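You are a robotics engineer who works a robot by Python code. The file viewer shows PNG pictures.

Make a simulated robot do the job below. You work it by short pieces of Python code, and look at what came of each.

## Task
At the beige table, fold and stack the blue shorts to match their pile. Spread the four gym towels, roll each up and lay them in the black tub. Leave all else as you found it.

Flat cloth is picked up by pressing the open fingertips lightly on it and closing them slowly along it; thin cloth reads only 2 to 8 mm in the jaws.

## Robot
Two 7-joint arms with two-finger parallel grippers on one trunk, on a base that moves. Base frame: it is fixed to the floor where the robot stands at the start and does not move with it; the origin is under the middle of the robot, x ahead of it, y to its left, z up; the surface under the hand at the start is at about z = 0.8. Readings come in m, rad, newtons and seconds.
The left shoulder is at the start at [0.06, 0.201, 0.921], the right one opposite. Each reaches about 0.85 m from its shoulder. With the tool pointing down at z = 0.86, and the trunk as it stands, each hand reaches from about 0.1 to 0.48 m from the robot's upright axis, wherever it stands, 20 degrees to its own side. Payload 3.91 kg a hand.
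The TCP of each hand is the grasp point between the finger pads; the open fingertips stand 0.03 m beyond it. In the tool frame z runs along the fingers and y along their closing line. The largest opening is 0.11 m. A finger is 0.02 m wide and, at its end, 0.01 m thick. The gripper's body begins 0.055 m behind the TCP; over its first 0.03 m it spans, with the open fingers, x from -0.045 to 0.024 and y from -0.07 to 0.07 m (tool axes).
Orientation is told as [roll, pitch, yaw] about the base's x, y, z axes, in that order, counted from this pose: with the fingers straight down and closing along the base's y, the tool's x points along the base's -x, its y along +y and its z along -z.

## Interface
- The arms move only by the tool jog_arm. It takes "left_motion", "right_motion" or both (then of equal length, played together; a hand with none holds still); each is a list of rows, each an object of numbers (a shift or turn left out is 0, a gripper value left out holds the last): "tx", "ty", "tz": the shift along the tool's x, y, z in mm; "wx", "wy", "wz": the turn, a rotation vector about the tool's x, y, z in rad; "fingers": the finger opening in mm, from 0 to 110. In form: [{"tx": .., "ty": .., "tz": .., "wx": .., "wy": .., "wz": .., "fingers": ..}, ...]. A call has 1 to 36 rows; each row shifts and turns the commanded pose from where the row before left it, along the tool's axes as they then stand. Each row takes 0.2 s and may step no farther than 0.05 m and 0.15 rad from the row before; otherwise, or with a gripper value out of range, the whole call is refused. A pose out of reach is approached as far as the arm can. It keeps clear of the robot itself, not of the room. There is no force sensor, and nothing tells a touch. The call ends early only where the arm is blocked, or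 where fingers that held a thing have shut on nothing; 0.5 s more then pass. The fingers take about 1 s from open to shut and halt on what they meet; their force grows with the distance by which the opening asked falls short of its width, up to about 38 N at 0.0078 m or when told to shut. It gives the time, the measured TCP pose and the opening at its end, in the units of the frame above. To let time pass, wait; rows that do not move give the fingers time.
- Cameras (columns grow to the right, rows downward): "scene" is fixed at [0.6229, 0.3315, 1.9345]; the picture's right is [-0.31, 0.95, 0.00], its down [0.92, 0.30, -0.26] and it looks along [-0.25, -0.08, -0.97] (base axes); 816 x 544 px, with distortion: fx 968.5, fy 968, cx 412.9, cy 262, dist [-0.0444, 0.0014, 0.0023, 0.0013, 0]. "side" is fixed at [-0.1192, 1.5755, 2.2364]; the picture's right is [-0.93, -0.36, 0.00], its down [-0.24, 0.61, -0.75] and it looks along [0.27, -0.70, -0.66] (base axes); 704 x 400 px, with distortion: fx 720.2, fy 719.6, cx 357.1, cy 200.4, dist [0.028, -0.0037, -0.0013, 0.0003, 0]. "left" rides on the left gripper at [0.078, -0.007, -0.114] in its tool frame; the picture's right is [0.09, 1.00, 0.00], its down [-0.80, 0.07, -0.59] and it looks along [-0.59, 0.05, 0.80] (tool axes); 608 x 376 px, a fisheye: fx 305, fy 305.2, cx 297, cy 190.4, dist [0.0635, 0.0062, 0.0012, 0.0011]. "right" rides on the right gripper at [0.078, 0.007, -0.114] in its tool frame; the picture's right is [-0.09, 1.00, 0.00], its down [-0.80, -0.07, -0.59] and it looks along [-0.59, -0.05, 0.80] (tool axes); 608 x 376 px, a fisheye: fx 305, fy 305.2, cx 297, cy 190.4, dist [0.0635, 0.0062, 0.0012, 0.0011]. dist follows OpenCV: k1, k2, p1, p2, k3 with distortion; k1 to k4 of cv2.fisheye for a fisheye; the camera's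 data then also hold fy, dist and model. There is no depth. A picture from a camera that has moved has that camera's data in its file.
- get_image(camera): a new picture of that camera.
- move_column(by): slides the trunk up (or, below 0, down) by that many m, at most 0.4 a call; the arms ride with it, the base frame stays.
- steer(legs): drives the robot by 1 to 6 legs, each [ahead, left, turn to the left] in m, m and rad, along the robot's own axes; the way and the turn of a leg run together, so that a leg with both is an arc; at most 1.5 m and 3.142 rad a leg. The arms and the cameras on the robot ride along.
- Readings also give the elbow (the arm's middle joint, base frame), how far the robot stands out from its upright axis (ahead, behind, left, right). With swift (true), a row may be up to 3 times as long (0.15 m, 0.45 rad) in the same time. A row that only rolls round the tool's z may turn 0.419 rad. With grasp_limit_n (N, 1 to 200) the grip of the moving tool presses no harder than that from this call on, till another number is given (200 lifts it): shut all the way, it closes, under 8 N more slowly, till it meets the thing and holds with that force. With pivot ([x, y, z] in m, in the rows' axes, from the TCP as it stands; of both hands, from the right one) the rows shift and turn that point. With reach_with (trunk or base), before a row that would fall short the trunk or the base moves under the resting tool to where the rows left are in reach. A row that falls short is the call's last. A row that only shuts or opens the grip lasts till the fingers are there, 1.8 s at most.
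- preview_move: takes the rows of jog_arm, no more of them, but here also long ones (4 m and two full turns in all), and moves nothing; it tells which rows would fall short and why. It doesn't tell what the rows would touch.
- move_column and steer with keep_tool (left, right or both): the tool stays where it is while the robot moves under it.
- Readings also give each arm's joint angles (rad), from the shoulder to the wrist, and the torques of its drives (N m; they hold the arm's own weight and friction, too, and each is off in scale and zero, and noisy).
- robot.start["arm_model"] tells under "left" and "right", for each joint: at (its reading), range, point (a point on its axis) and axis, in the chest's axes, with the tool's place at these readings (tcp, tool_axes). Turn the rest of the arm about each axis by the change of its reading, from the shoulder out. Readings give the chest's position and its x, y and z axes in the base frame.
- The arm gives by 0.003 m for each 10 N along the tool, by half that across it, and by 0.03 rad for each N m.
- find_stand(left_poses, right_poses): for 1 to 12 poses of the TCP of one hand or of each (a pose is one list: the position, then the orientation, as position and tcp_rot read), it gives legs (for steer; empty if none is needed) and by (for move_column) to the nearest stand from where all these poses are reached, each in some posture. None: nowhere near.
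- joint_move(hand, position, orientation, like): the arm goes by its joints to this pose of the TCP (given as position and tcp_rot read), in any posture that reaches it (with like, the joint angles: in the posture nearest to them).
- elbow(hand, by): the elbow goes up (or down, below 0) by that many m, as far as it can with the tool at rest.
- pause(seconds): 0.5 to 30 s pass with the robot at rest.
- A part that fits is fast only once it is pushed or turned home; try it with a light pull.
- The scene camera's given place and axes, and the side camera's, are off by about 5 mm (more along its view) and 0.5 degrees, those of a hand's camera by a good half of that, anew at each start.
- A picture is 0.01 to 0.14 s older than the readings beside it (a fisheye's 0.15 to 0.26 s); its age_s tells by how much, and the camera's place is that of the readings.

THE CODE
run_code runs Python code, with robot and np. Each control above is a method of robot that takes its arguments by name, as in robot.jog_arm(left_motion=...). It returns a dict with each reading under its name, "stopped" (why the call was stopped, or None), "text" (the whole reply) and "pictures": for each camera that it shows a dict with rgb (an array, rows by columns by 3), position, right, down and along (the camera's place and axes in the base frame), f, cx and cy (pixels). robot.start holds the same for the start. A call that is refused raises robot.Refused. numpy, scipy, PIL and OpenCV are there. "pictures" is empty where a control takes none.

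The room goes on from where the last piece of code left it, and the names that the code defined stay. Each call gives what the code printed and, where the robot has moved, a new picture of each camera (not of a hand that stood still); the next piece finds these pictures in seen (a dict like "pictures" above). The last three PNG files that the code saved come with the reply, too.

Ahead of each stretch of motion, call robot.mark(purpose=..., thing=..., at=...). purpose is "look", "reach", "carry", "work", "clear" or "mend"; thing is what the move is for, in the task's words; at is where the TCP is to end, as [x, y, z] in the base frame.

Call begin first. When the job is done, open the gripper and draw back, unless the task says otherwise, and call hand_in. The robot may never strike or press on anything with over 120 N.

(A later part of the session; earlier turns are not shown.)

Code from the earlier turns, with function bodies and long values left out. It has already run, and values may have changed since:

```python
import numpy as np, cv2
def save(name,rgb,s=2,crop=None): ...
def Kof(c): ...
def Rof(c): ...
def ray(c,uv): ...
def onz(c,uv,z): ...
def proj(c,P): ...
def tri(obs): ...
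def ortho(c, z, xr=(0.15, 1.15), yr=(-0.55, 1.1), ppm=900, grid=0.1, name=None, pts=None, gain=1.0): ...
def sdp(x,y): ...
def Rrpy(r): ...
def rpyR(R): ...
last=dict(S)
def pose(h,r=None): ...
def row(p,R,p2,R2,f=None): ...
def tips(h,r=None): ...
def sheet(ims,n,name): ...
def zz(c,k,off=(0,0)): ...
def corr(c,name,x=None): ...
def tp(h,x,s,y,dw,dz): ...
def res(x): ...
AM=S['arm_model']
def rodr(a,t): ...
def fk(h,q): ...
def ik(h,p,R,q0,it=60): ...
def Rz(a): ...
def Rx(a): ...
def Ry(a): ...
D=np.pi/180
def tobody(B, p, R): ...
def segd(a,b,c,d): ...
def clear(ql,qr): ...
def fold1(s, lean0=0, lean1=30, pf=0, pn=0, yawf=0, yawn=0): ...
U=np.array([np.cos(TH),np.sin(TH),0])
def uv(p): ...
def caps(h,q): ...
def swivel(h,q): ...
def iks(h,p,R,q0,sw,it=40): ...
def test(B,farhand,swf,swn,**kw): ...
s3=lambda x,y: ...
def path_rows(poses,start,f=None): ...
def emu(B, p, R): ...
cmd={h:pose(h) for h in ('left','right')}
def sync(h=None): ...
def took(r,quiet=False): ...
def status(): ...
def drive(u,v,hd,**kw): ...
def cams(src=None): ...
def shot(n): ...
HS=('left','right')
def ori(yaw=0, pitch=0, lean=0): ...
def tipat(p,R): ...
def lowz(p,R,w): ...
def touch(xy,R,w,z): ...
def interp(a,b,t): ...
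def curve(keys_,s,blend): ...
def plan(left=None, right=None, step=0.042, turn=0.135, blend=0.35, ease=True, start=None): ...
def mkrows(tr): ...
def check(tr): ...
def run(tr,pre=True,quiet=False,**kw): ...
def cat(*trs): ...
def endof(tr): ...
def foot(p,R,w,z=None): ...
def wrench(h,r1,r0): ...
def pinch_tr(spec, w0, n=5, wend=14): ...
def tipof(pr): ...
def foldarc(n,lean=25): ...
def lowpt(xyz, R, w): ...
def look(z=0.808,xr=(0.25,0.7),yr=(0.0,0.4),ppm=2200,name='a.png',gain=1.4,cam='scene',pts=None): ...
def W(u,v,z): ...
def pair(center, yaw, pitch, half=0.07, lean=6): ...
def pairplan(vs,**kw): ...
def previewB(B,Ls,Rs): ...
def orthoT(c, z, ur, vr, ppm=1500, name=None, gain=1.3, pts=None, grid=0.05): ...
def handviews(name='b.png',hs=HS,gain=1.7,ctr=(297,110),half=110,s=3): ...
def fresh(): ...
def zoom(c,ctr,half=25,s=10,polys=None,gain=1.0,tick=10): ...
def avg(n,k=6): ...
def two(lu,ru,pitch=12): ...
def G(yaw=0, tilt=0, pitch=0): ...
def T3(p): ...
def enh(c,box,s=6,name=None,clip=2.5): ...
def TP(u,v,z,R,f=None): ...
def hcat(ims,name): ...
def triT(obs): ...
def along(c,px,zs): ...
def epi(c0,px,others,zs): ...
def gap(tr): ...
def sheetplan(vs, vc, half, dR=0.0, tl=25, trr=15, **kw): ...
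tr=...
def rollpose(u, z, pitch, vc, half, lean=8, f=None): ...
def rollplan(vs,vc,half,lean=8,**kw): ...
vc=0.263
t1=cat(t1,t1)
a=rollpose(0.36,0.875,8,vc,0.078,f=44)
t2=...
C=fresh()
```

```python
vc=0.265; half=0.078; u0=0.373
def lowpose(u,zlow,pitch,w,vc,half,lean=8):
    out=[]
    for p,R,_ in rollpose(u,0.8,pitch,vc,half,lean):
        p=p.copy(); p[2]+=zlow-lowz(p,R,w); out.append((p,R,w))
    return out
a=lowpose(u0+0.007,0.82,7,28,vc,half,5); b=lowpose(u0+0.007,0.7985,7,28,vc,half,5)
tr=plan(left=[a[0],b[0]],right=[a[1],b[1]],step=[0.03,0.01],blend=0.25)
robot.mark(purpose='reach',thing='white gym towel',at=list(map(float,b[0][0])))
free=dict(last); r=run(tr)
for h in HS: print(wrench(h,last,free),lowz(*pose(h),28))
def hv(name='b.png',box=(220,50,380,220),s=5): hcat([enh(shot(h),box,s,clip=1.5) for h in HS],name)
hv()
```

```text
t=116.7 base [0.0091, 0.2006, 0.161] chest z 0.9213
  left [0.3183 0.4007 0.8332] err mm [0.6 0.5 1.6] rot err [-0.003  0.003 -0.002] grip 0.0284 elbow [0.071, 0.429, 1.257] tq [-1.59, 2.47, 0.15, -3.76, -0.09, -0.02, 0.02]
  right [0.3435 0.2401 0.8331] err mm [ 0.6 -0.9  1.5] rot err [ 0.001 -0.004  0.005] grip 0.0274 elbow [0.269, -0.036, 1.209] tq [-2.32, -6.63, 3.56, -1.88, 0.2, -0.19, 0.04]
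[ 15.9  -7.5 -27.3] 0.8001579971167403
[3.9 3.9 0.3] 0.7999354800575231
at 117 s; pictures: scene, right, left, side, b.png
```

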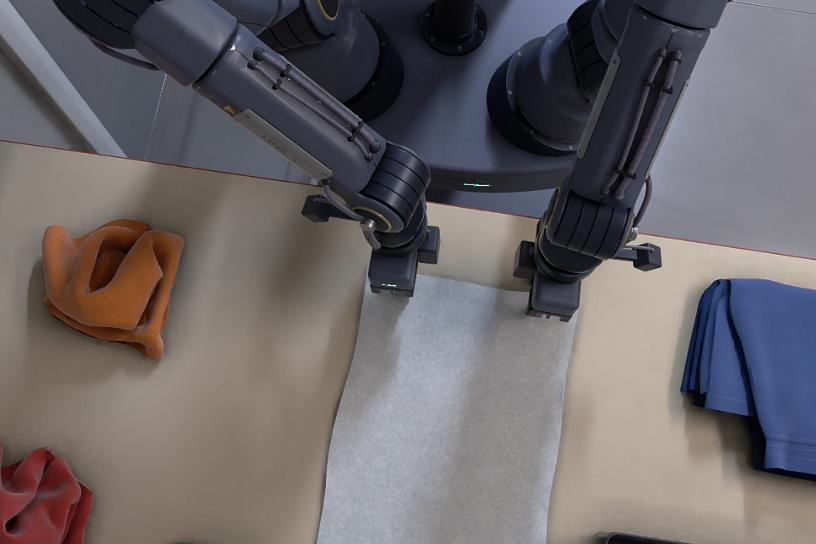

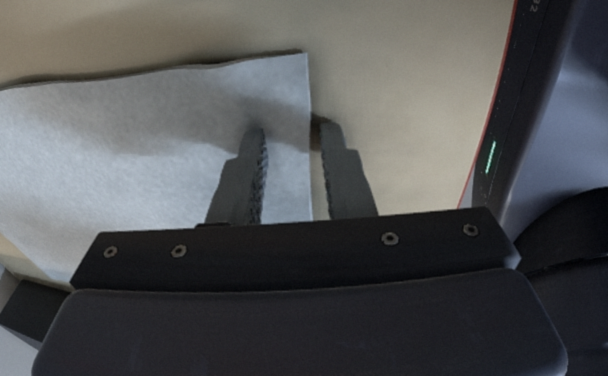

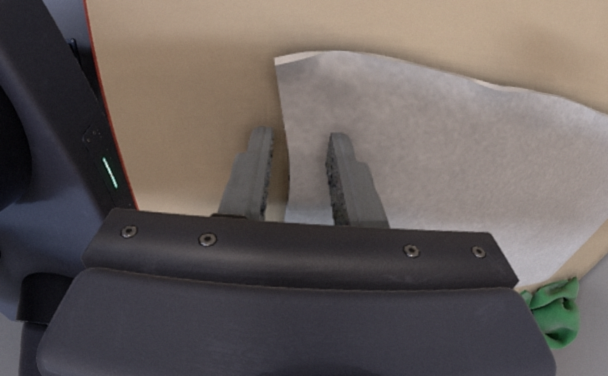

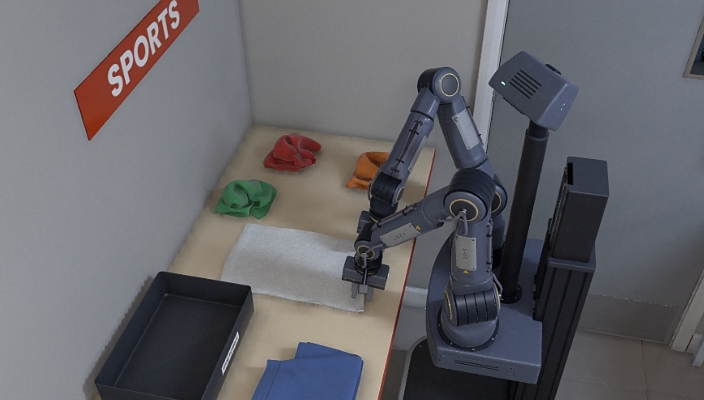

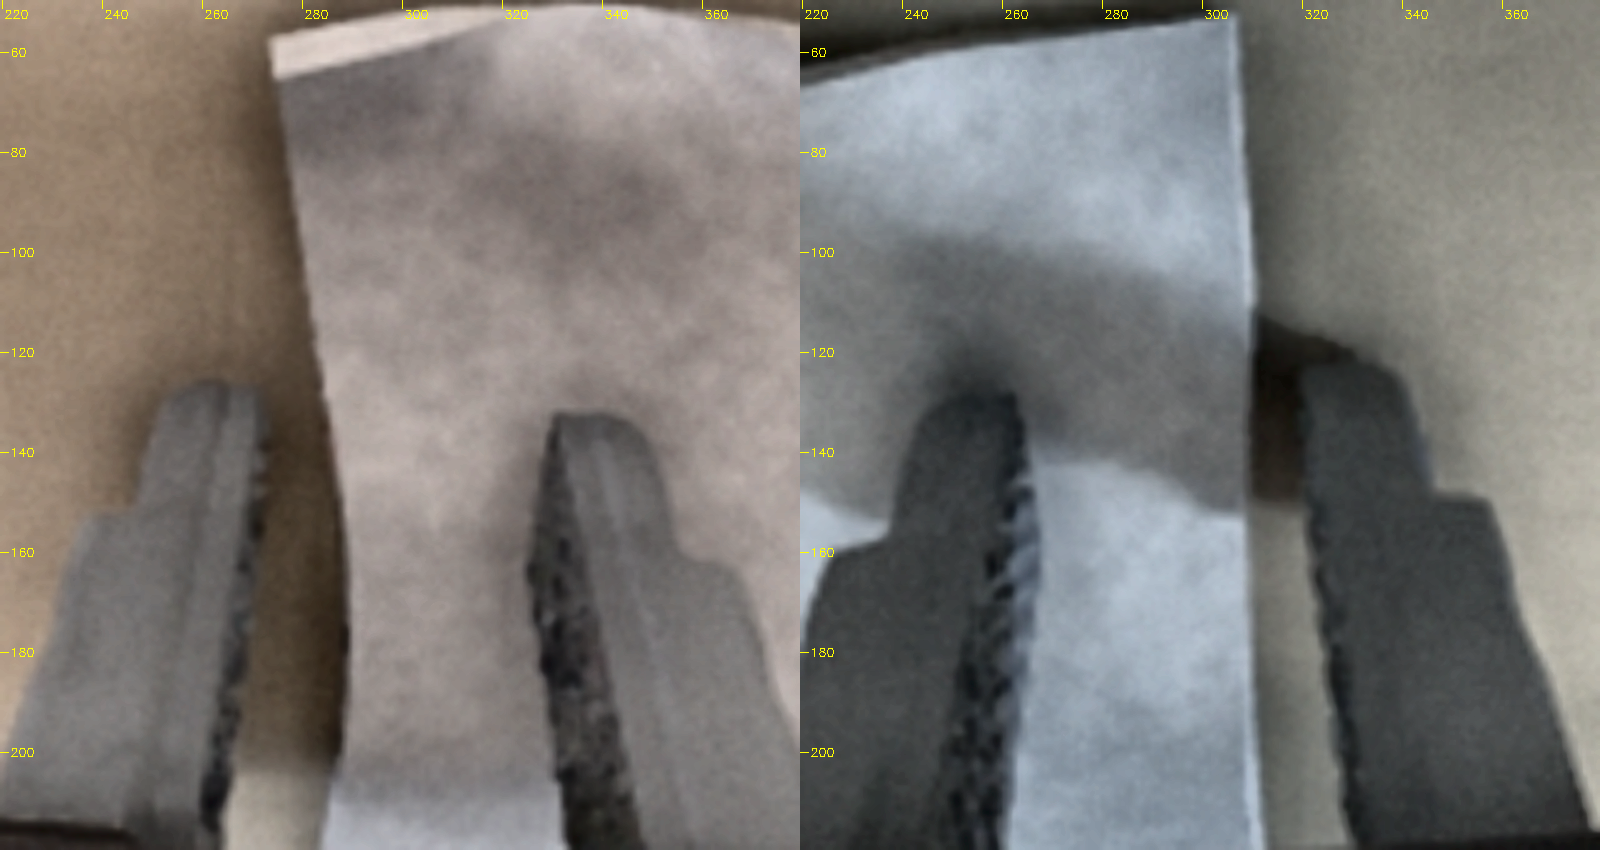

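```python
tr={h:[(cmd[h][0]+U*du-[0,0,0.0008],cmd[h][1],w) for du,w in ((0.002,22),(0.005,16),(0.008,0),(0.009,0),(0.009,0))] for h in HS}
e=endof(tr)
tr=cat(tr,rollplan([(u0+0.022,0.828,0)],vc,half,5,step=0.013,ease=False,start=e))
robot.mark(purpose='work',thing='white gym towel',at=list(map(float,tr['left'][-1][0])))
r=run(tr); hv(box=(220,20,400,220),s=4)
```

```text
t=118.9 base [0.0091, 0.2006, 0.161] chest z 0.9214
  left [0.3371 0.4035 0.8577] err mm [ 1.   0.3 -0.2] rot err [-0.002  0.004 -0.002] grip 0.0024 elbow [0.088, 0.407, 1.255] tq [-2.78, 5.07, 0.14, -5.36, 0.14, 0.14, 0.02]
  right [0.3621 0.2431 0.8575] err mm [ 0.8 -0.8 -0.4] rot err [ 0.002 -0.003  0.003] grip 0.0027 elbow [0.281, -0.043, 1.201] tq [-3.68, -9.74, 5.15, -3.84, -0.01, -0.04, 0.09]
at 119 s; pictures: scene, right, left, side, b.png
```

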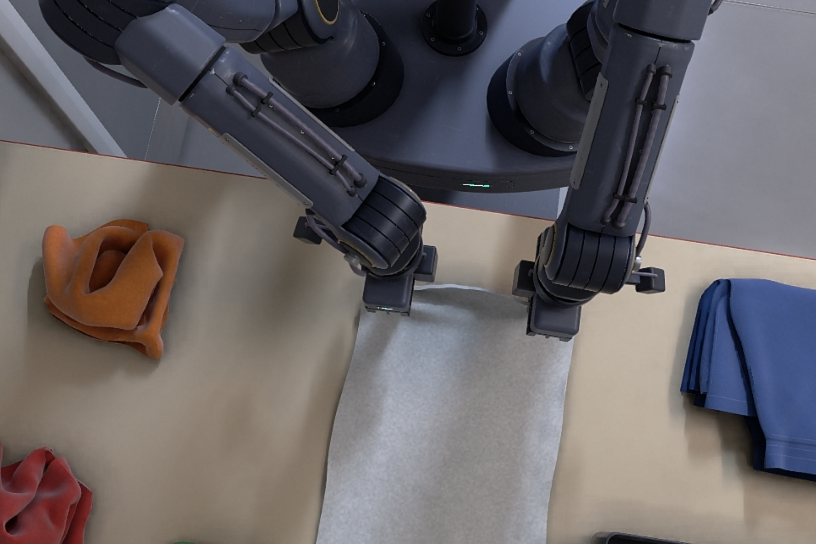

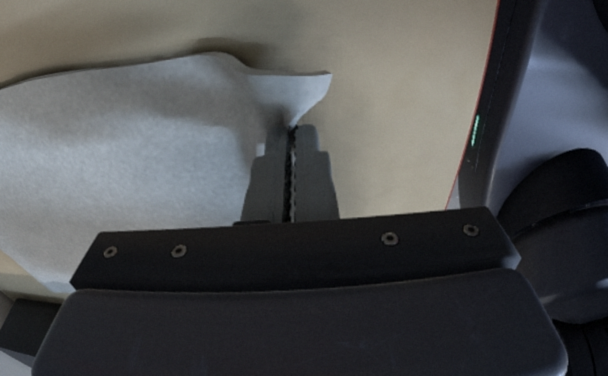

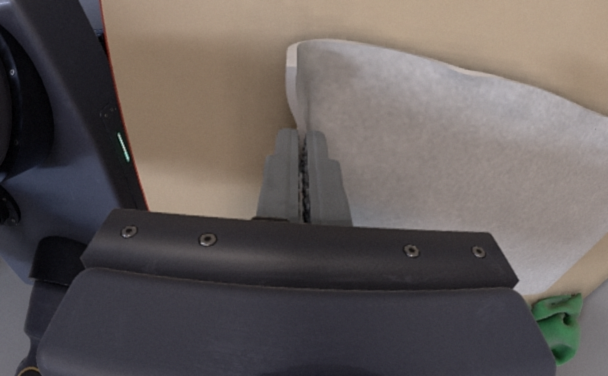

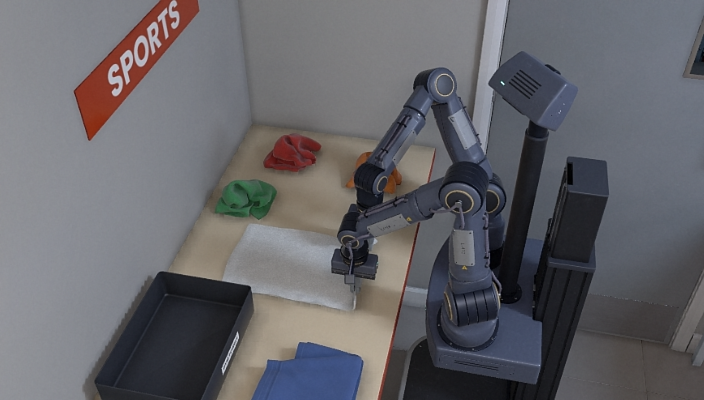

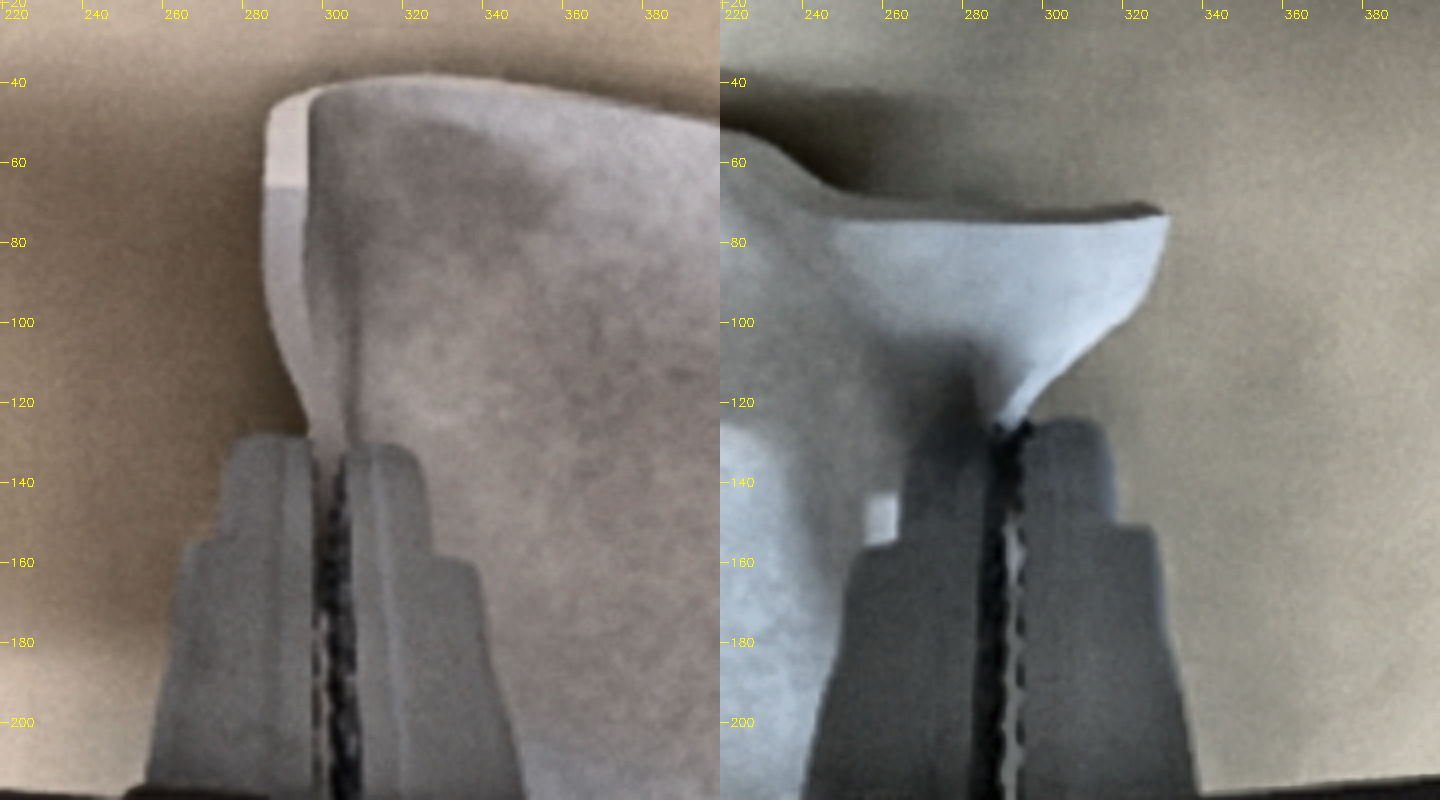

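```python
tr=rollplan([(u0+0.047,0.846,-22),(u0+0.078,0.832,-42),(u0+0.082,0.821,-46)],vc,half,5,step=0.014,turn=0.13)
robot.mark(purpose='work',thing='white gym towel',at=list(map(float,tr['left'][-1][0])))
r=run(tr); hv(box=(180,0,420,220),s=3)
def top(name='a.png',ur=(0.3,0.72),vr=(0.08,0.45),z=0.815,ppm=2200,cam='scene'): 
    c=shot(cam); orthoT(c,z,ur,vr,ppm,name,gain=1.15); return c
top();
```

```text
NOT RUN: left hand would fall short: row 6, 7, 8 (row 6: joint 1 at its end (1 is at the shoulder); short by 0.013 m and 0.105 rad; another posture of the arm reaches the last pose; with reach_with the robot looks for a place from which the rows are in reach)
Traceback (most recent call last):
  File "code57", line 4, in <module>
    r=run(tr); hv(box=(180,0,420,220),s=3)
  File "code13", line 58, in run
    if 'every row is in reach' not in t: print('NOT RUN:',t); raise RuntimeError('preview')
                                                              ^^^^^^^^^^^^^^^^^^^^^^^^^^^^^
RuntimeError: preview
at 119 s; pictures: scene, side
```

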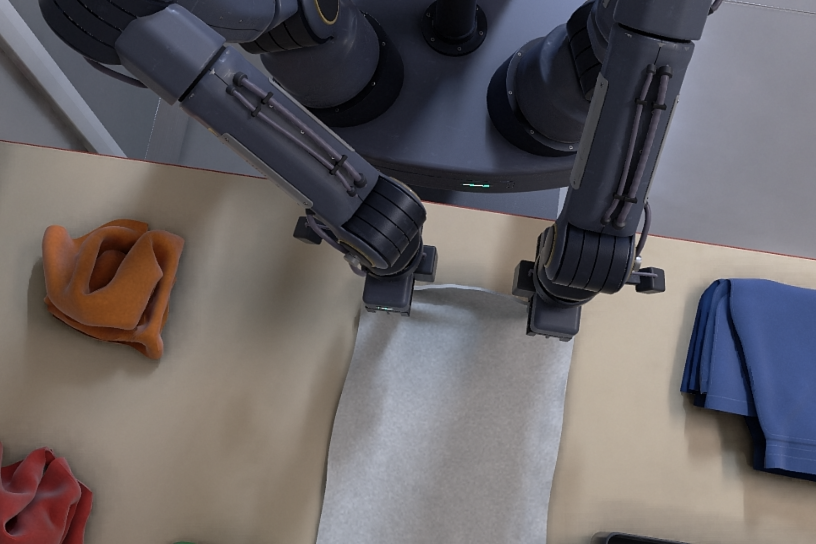

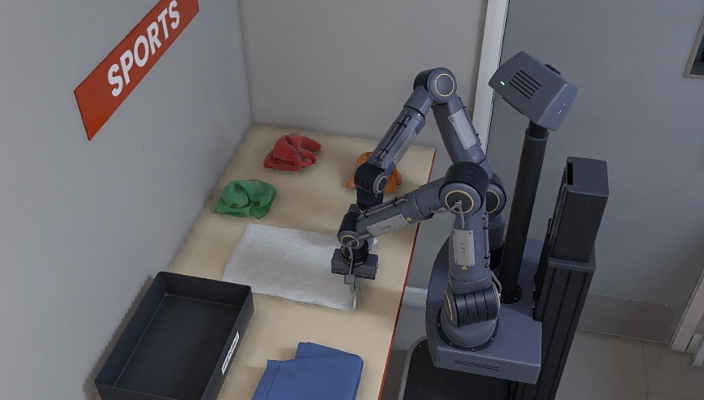

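```python
for h in HS: print(h,last[h+'_joint angles'],swivel(h,last[h+'_joint angles'])/D)
def Bnow(): b=last['robot x, y, heading']; return (last['chest position'][0],last['chest position'][1],b[2],last['chest position'][2])
q=np.array(last['left_joint angles'])
for sw in (-20,-10,0,10,20,30,40,50):
    for name,q0 in (('same',q),('std',np.array(AM['left']['at']))):
        qq,e=iks('left',*tobody(Bnow(),*cmd['left']),q0,sw*D,80); print(sw,name,qq.round(2),round(e,4),round(swivel('left',qq)/D))
```

```text
left [1.974, -0.408, 2.054, 2.079, 0.127, 0.901, -1.541] -0.7532755602721468
right [-0.112, 0.538, 0.639, 1.939, -0.607, 1.03, -0.476] 35.850255705336615
-20 same [ 1.81 -0.67  1.72  2.08  0.49  0.99 -1.9 ] 0.0 -20
-20 std [-1.33  0.67 -1.42  2.08  0.49  0.99 -1.9 ] 0.0 -20
-10 same [ 1.87 -0.53  1.87  2.08  0.31  0.93 -1.72] 0.0 -10
-10 std [-1.28  0.53 -1.27  2.08  0.31  0.93 -1.72] 0.0002 -10
0 same [ 1.99 -0.4   2.08  2.08  0.12  0.9  -1.53] 0.0001 0
0 std [-1.15  0.4  -1.06  2.08  0.11  0.89 -1.53] 0.0 0
10 same [ 2.22 -0.29  2.43  2.08 -0.09  0.89 -1.33] 0.0144 10
10 std [-0.88  0.29 -0.7   2.08 -0.09  0.89 -1.33] 0.0 10
20 same [ 2.22 -0.26  2.54  2.09 -0.16  0.9  -1.26] 0.0484 12
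20 std [-0.35  0.23 -0.09  2.08 -0.29  0.92 -1.13] 0.0 20
30 same [ 2.22 -0.26  2.54  2.09 -0.16  0.9  -1.26] 0.0484 12
30 std [ 0.22  0.26  0.56  2.08 -0.47  0.98 -0.96] 0.0002 30
40 same [ 2.22 -0.26  2.54  2.09 -0.16  0.9  -1.26] 0.0484 12
40 std [ 0.56  0.37  0.98  2.08 -0.63  1.06 -0.8 ] 0.0 40
50 same [ 2.22 -0.26  2.54  2.09 -0.16  0.9  -1.26] 0.0484 12
50 std [ 0.72  0.5   1.22  2.08 -0.77  1.17 -0.66] 0.0 50
at 119 s; pictures: none, as the robot has not moved
```

```python
for pl_ in (-32,-28,-24,-20,-15):
    vs=[(u0+0.047,0.846,-22),(u0+0.078,0.832,-42),(u0+0.082,0.821,-46)]
    L=[rollpose(u,z,p*pl_/-46,vc,half,5)[0] for u,z,p in vs]; Rr_=[rollpose(u,z,p,vc,half,5)[1] for u,z,p in vs]
    tr=plan(left=L,right=Rr_,step=0.014,turn=0.13); t=check(tr); print(pl_,t[:80])
    if 'every' in t: break
robot.mark(purpose='work',thing='white gym towel',at=list(map(float,tr['left'][-1][0])))
r=run(tr)
hv(box=(180,0,420,220),s=3)
def top(name='a.png',ur=(0.3,0.72),vr=(0.08,0.45),z=0.815,ppm=2200,cam='scene'): 
    c=shot(cam); orthoT(c,z,ur,vr,ppm,name,gain=1.15); return c
top(); print(last['left_joint angles'])
```

```text
-32 left hand would fall short: row 7, 8 (row 7: joint 1 at its end (1 is at the sho
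-28 left hand would fall short: row 8 (row 8: joint 1 at its end (1 is at the should
-24 every row is in reach
t=121.0 base [0.0091, 0.2006, 0.161] chest z 0.9218
  left [0.4083 0.4141 0.8482] err mm [ 1.  -0.3 -0.1] rot err [-0.002  0.     0.003] grip 0.0024 elbow [0.248, 0.277, 1.15] tq [-6.39, 17.83, -3.56, -4.06, -0.23, 0.38, 0.11]
  right [0.4426 0.2556 0.8415] err mm [ 0.8 -1.1 -0.3] rot err [ 0.003 -0.005  0.002] grip 0.0027 elbow [0.403, 0.022, 1.067] tq [-7.17, -15.38, 6.45, -3.21, 0.78, 0.89, 0.04]
[2.257, -1.084, 1.813, 1.546, 0.651, 1.614, -1.991]
at 121 s; pictures: scene, right, left, side, b.png, a.png
```

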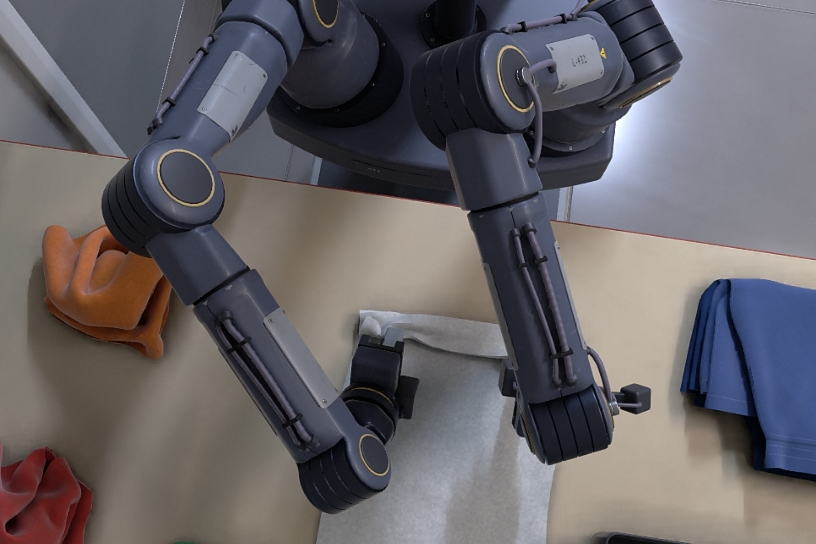

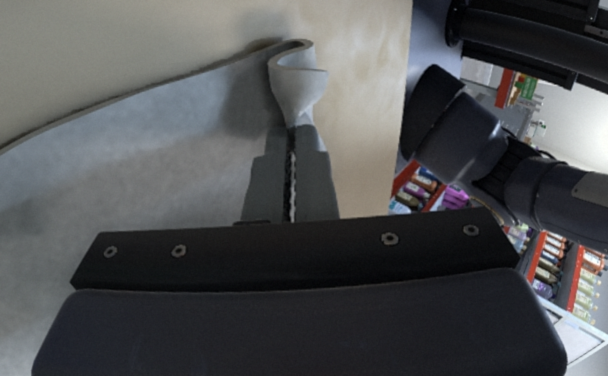

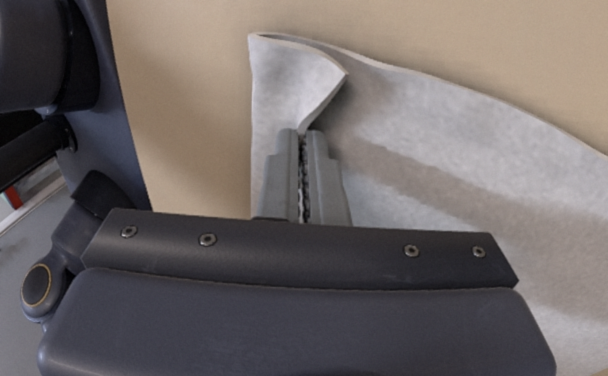

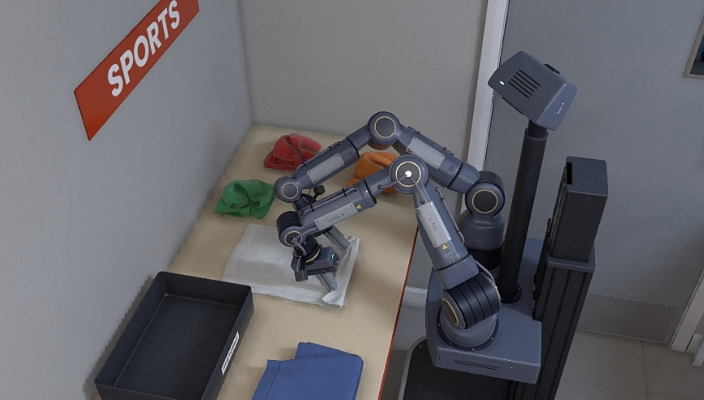

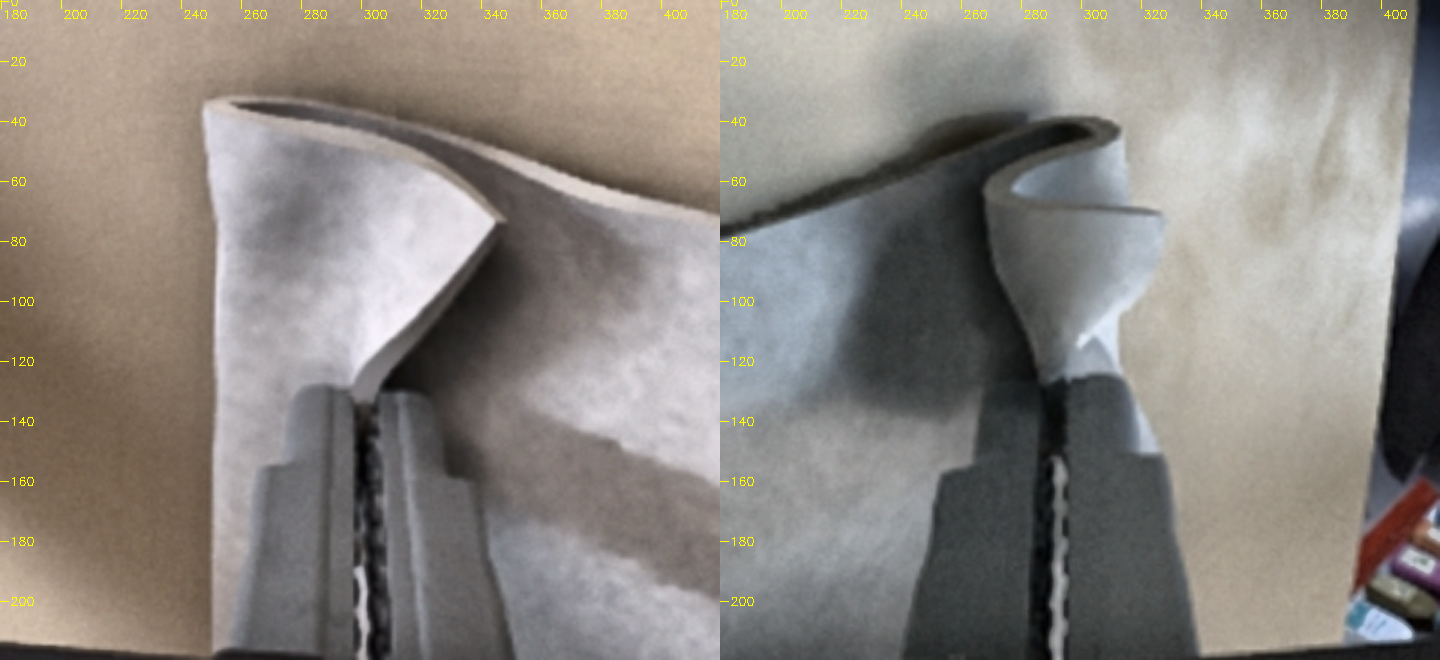

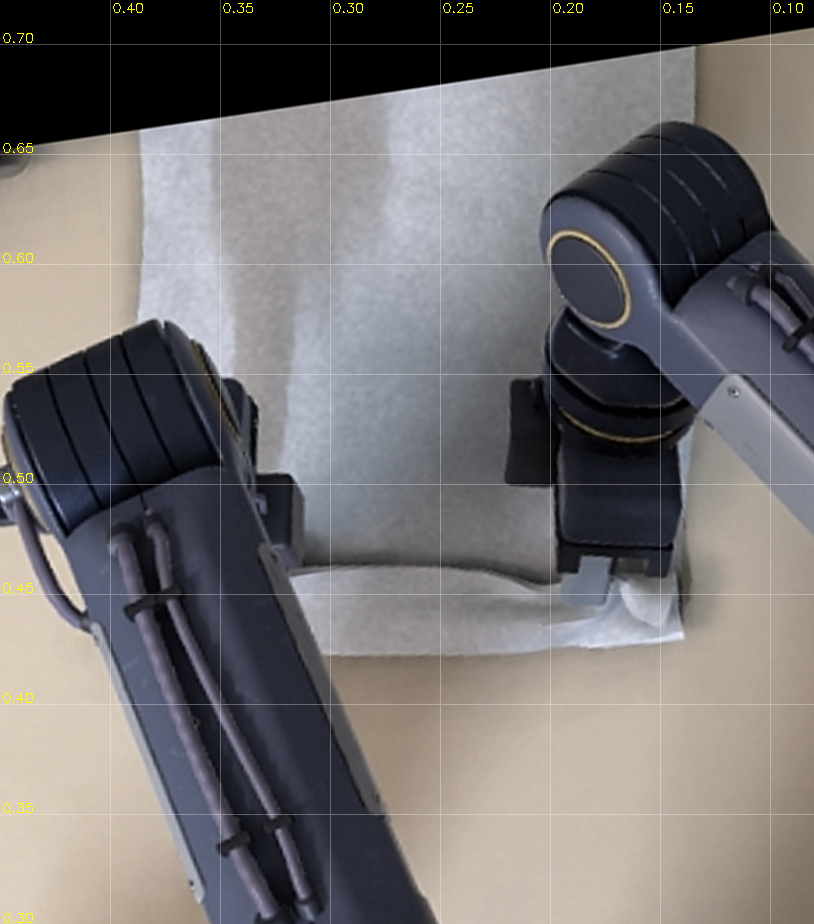

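```python
Rl=cmd['left'][1]; Rr=cmd['right'][1]
t1={'left':[(cmd['left'][0]+[0,0,0.001],Rl,20)]*2,'right':[(cmd['right'][0]+[0,0,0.003],Rr,20)]*2}
t2=plan(left=[TP(0.46,0.345,0.828,G(-90,5,-18)),TP(0.468,0.35,0.845,G(-90,5,-10)),TP(0.45,0.37,0.93,G(-90,5,0))],
        right=[TP(0.459,0.158,0.824,Rr),TP(0.485,0.15,0.832,Rr),TP(0.47,0.155,0.88,G(90,5,-25))],step=[0.01,0.014,0.03],start=endof(t1),blend=0.25)
robot.mark(purpose='clear',thing='white gym towel',at=list(map(float,t2['left'][-1][0])))
r=run(cat(t1,t2)); hv(box=(180,0,460,220),s=3); top();
```

```text
t=123.8 base [0.0091, 0.2006, 0.161] chest z 0.9218
  left [0.3869 0.4387 0.9595] err mm [ 0.7  0.3 -0.4] rot err [ 0.002  0.    -0.   ] grip 0.0204 elbow [0.129, 0.281, 1.221] tq [-4.85, 9.2, -2.94, -5.4, 0.21, 0.05, -0.04]
  right [0.4532 0.2247 0.9063] err mm [ 0.3 -1.3 -0.8] rot err [0.003 0.001 0.   ] grip 0.0196 elbow [0.351, -0.024, 1.144] tq [-6.49, -14.24, 6.43, -3.54, 0.52, 0.27, 0.15]
at 124 s; pictures: scene, right, left, side, b.png, a.png
```

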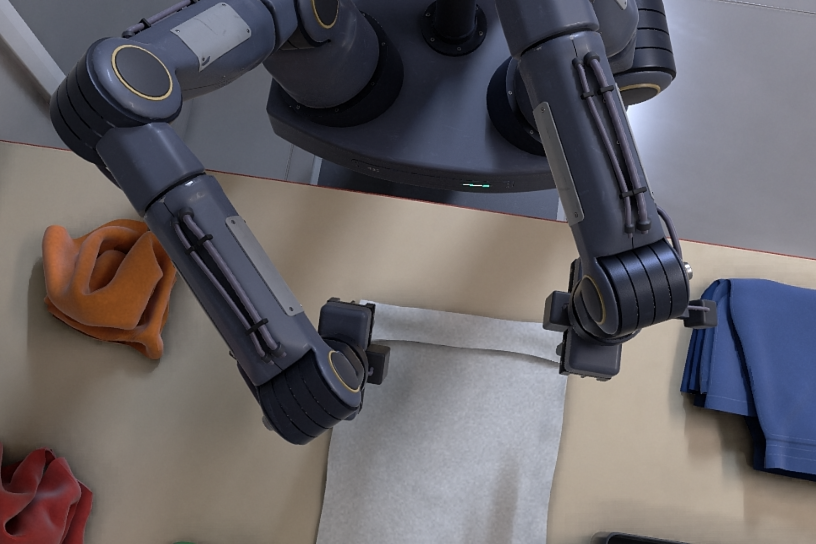

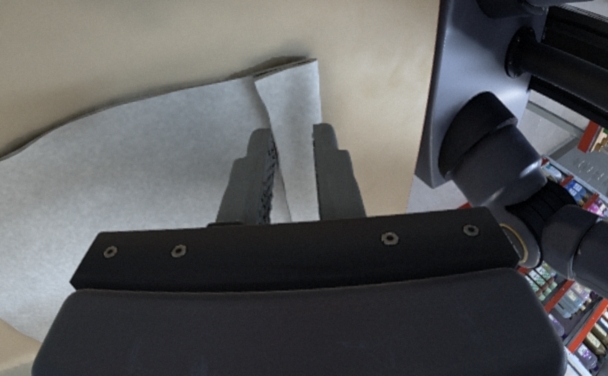

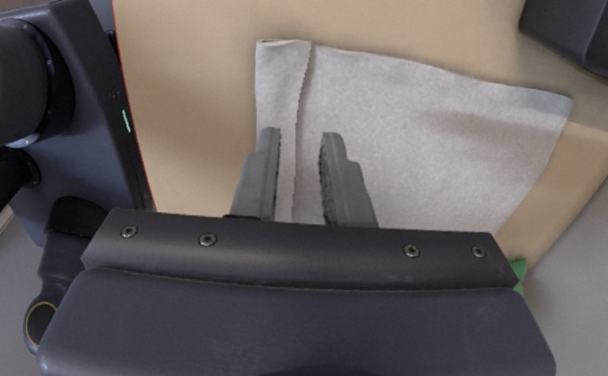

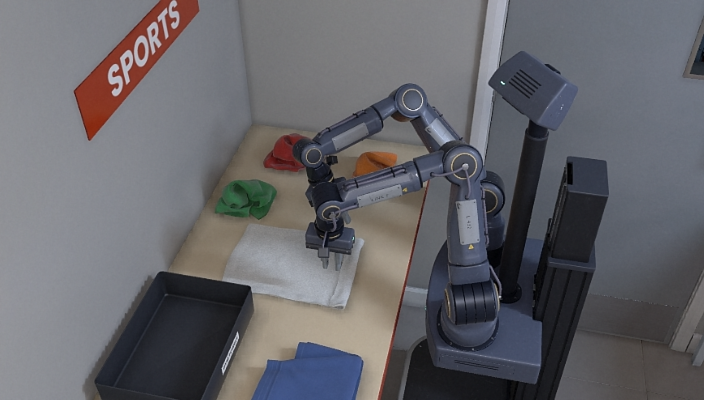

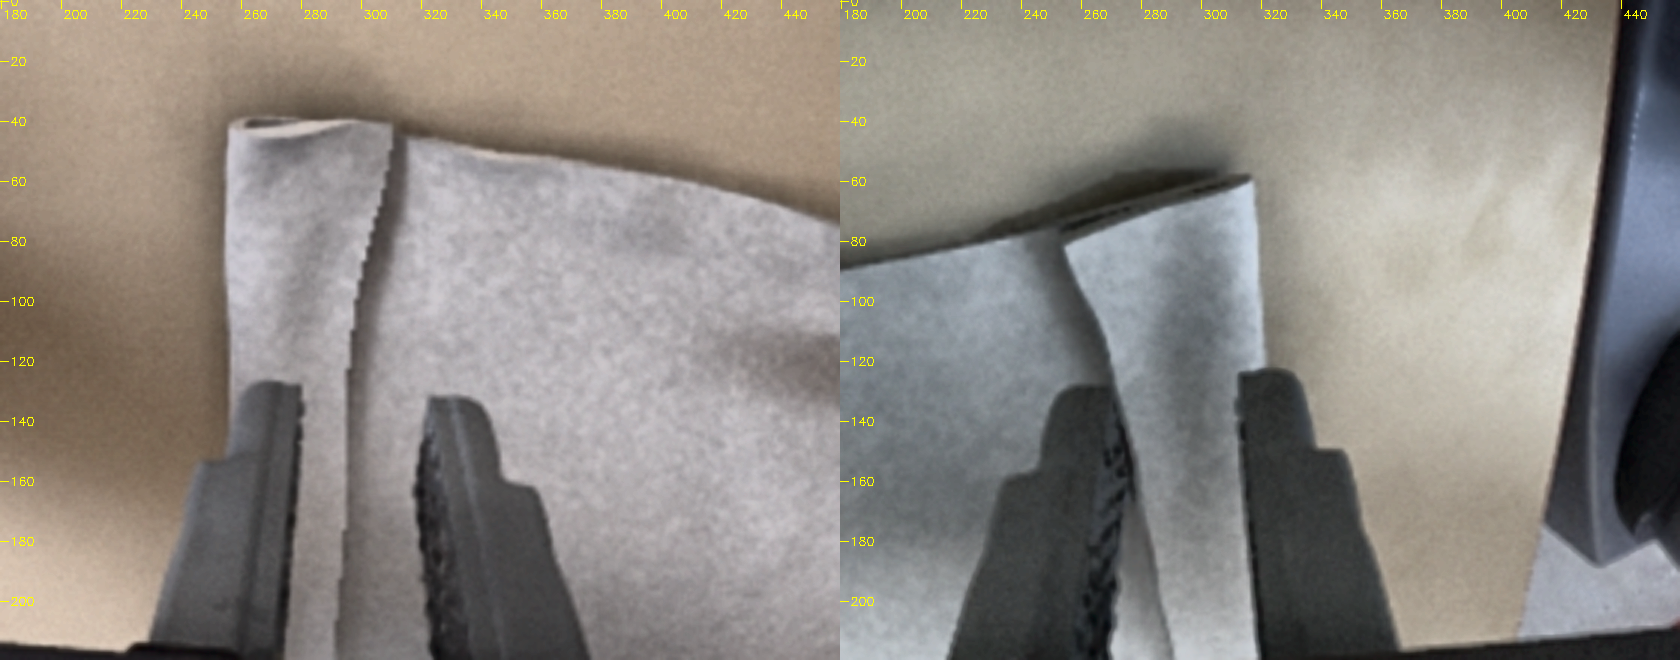

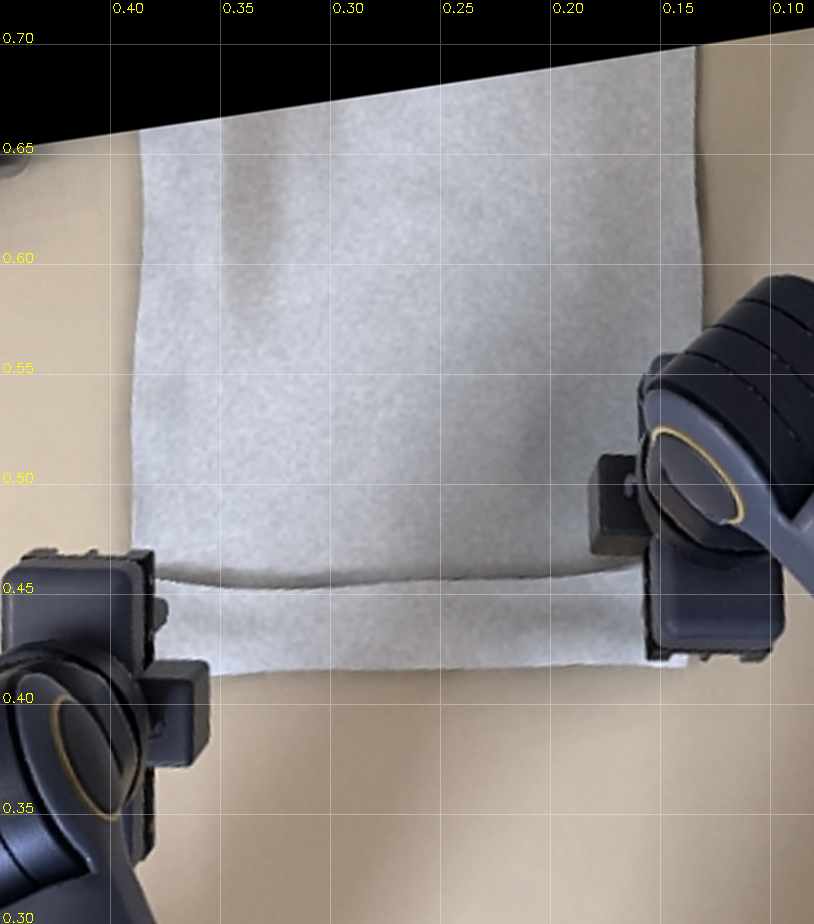

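```python
half=0.088; uf=0.4155
a=lowpose(uf+0.009,0.905,12,32,vc,half,5)
q,e=iks('left',*tobody(Bnow(),*a[0][:2]),AM['left']['at'],32*D,80); print(q,e)
robot.mark(purpose='mend',thing='white gym towel',at=list(map(float,a[0][0])))
r=robot.joint_move(hand='left',position=list(map(float,a[0][0])),orientation=list(map(float,rpyR(a[0][1]))),like=list(map(float,q)))
took(r,True); cmd['left']=a[0][:2]; status(); print(last['left_joint angles'])
a=lowpose(uf+0.009,0.83,12,32,vc,half,5); b=lowpose(uf+0.009,0.7985,12,32,vc,half,5)
tr=plan(left=[a[0],b[0]],right=[a[1],b[1]],step=[0.03,0.012],blend=0.25)
robot.mark(purpose='reach',thing='white gym towel',at=list(map(float,b[0][0])))
r=run(tr)
for h in HS: print(lowz(*pose(h),32))
hv(box=(220,20,400,220),s=4)
```

```text
[ 0.7952  0.1232  1.2128  1.996  -0.5002  1.0631 -0.9717] 0.00018355359408962736
t=126.3 base [0.0091, 0.2006, 0.161] chest z 0.9212
  left [0.3577 0.4169 0.9394] err mm [ 0.2  0.2 -0.5] rot err [ 0.001 -0.001 -0.001] grip 0.0204 elbow [0.037, 0.548, 1.23] tq [-2.47, -9.86, 2.79, -5.92, 0.08, -0.2, -0.02]
  right [0.4528 0.2251 0.9063] err mm [-0.1 -0.9 -0.8] rot err [0.001 0.002 0.   ] grip 0.0196 elbow [0.351, -0.024, 1.143] tq [-5.91, -13.86, 6.69, -3.9, 0.57, 0.43, 0.07]
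[0.757, 0.098, 1.164, 1.998, -0.478, 1.056, -0.99]
t=128.4 base [0.0091, 0.2006, 0.161] chest z 0.9213
  left [0.3571 0.4171 0.8355] err mm [-0.4  0.4  2.1] rot err [ 0.001 -0.001 -0.001] grip 0.0321 elbow [0.101, 0.591, 1.198] tq [-4.3, -9.1, 2.42, -2.65, 0.3, -0.01, 0.1]
  right [0.3858 0.2372 0.8352] err mm [-0.1 -0.5  1.8] rot err [ 0.001 -0.003  0.003] grip 0.0315 elbow [0.273, -0.039, 1.206] tq [-3.8, -6.97, 3.8, -3.34, 0.05, -0.18, 0.05]
0.8006296749797549
0.8002833203170308
at 128 s; pictures: scene, right, left, side, b.png
```

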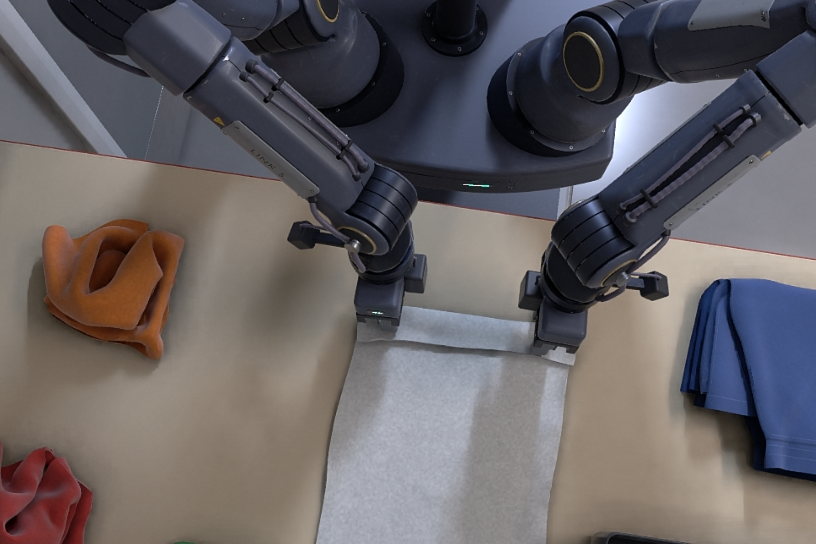

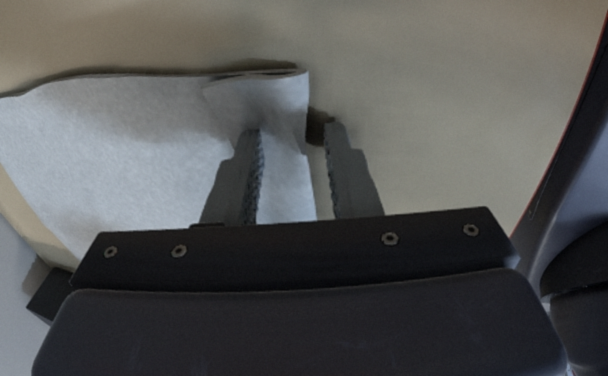

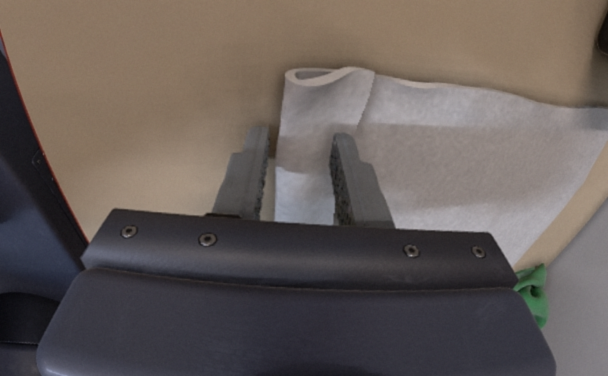

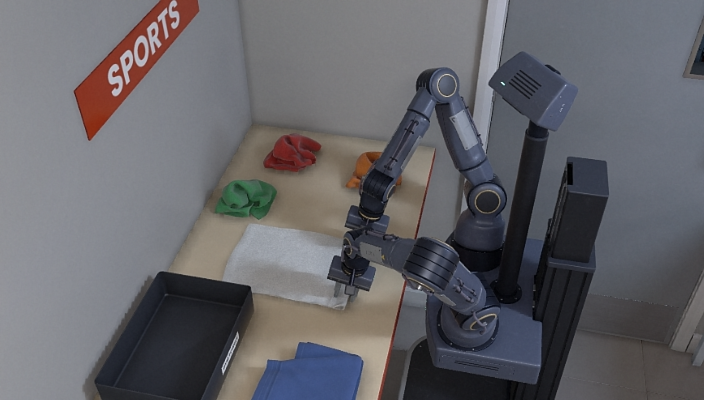

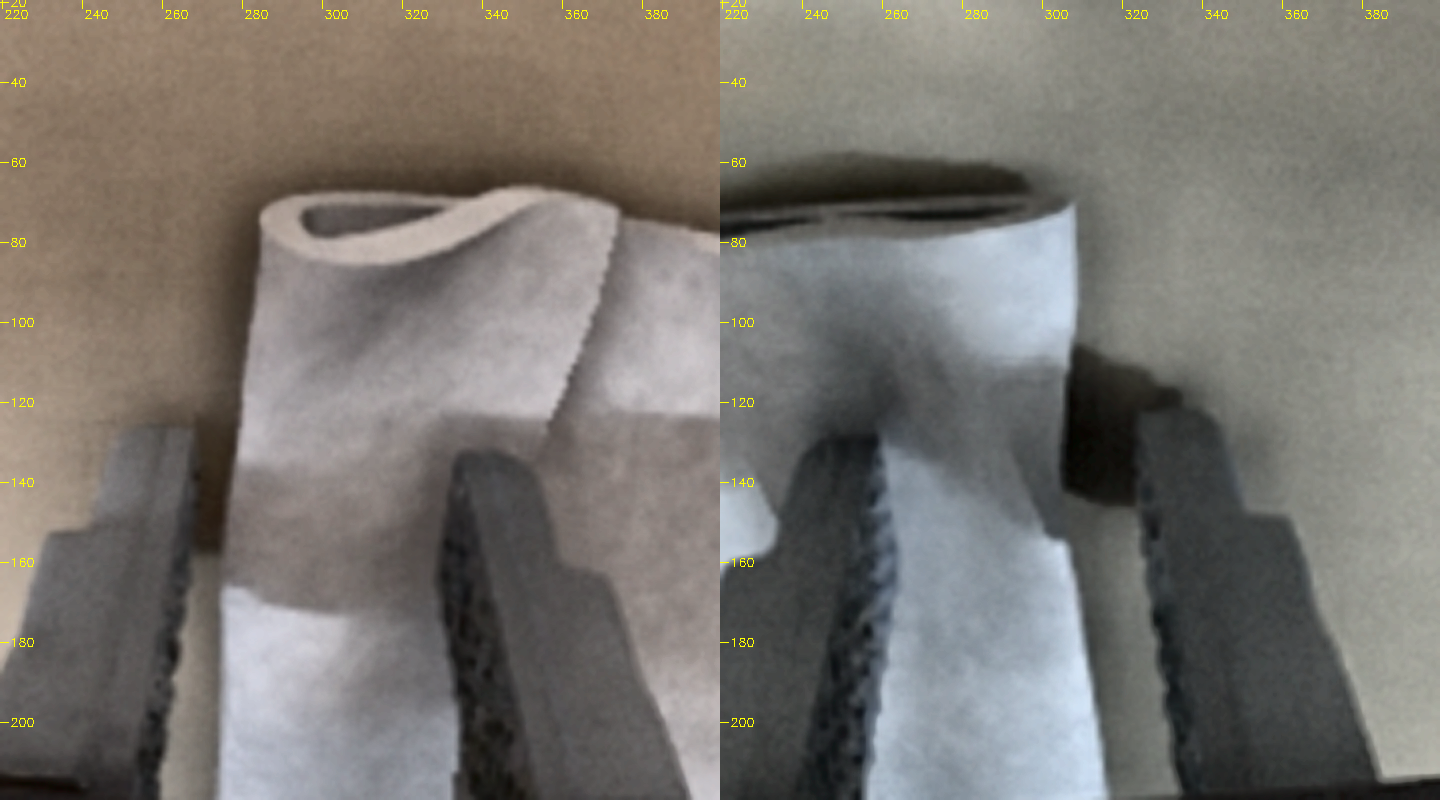

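```python
tr={h:[(cmd[h][0]+U*du-[0,0,0.0008],cmd[h][1],w) for du,w in ((0.002,25),(0.005,18),(0.008,0),(0.010,0),(0.010,0))] for h in HS}
e=endof(tr)
tr=cat(tr,rollplan([(uf+0.025,0.824,-8)],vc,half,5,step=0.013,ease=False,start=e))
robot.mark(purpose='work',thing='white gym towel',at=list(map(float,tr['left'][-1][0])))
r=run(tr); hv(box=(220,20,400,220),s=4)
```

```text
t=130.5 base [0.0091, 0.2006, 0.161] chest z 0.9214
  left [0.383  0.4211 0.854 ] err mm [-0.6  0.3  0.4] rot err [ 0.001 -0.002  0.002] grip 0.005 elbow [0.165, 0.613, 1.157] tq [-5.02, -17.01, 4.15, -4.03, 0.13, 0.12, 0.02]
  right [0.4116 0.2419 0.8535] err mm [-0.3  0.1 -0.1] rot err [0.004 0.001 0.   ] grip 0.0041 elbow [0.32, -0.037, 1.172] tq [-4.89, -12.01, 6.31, -3.5, 0.22, 0.06, 0.12]
at 131 s; pictures: scene, right, left, side, b.png
```

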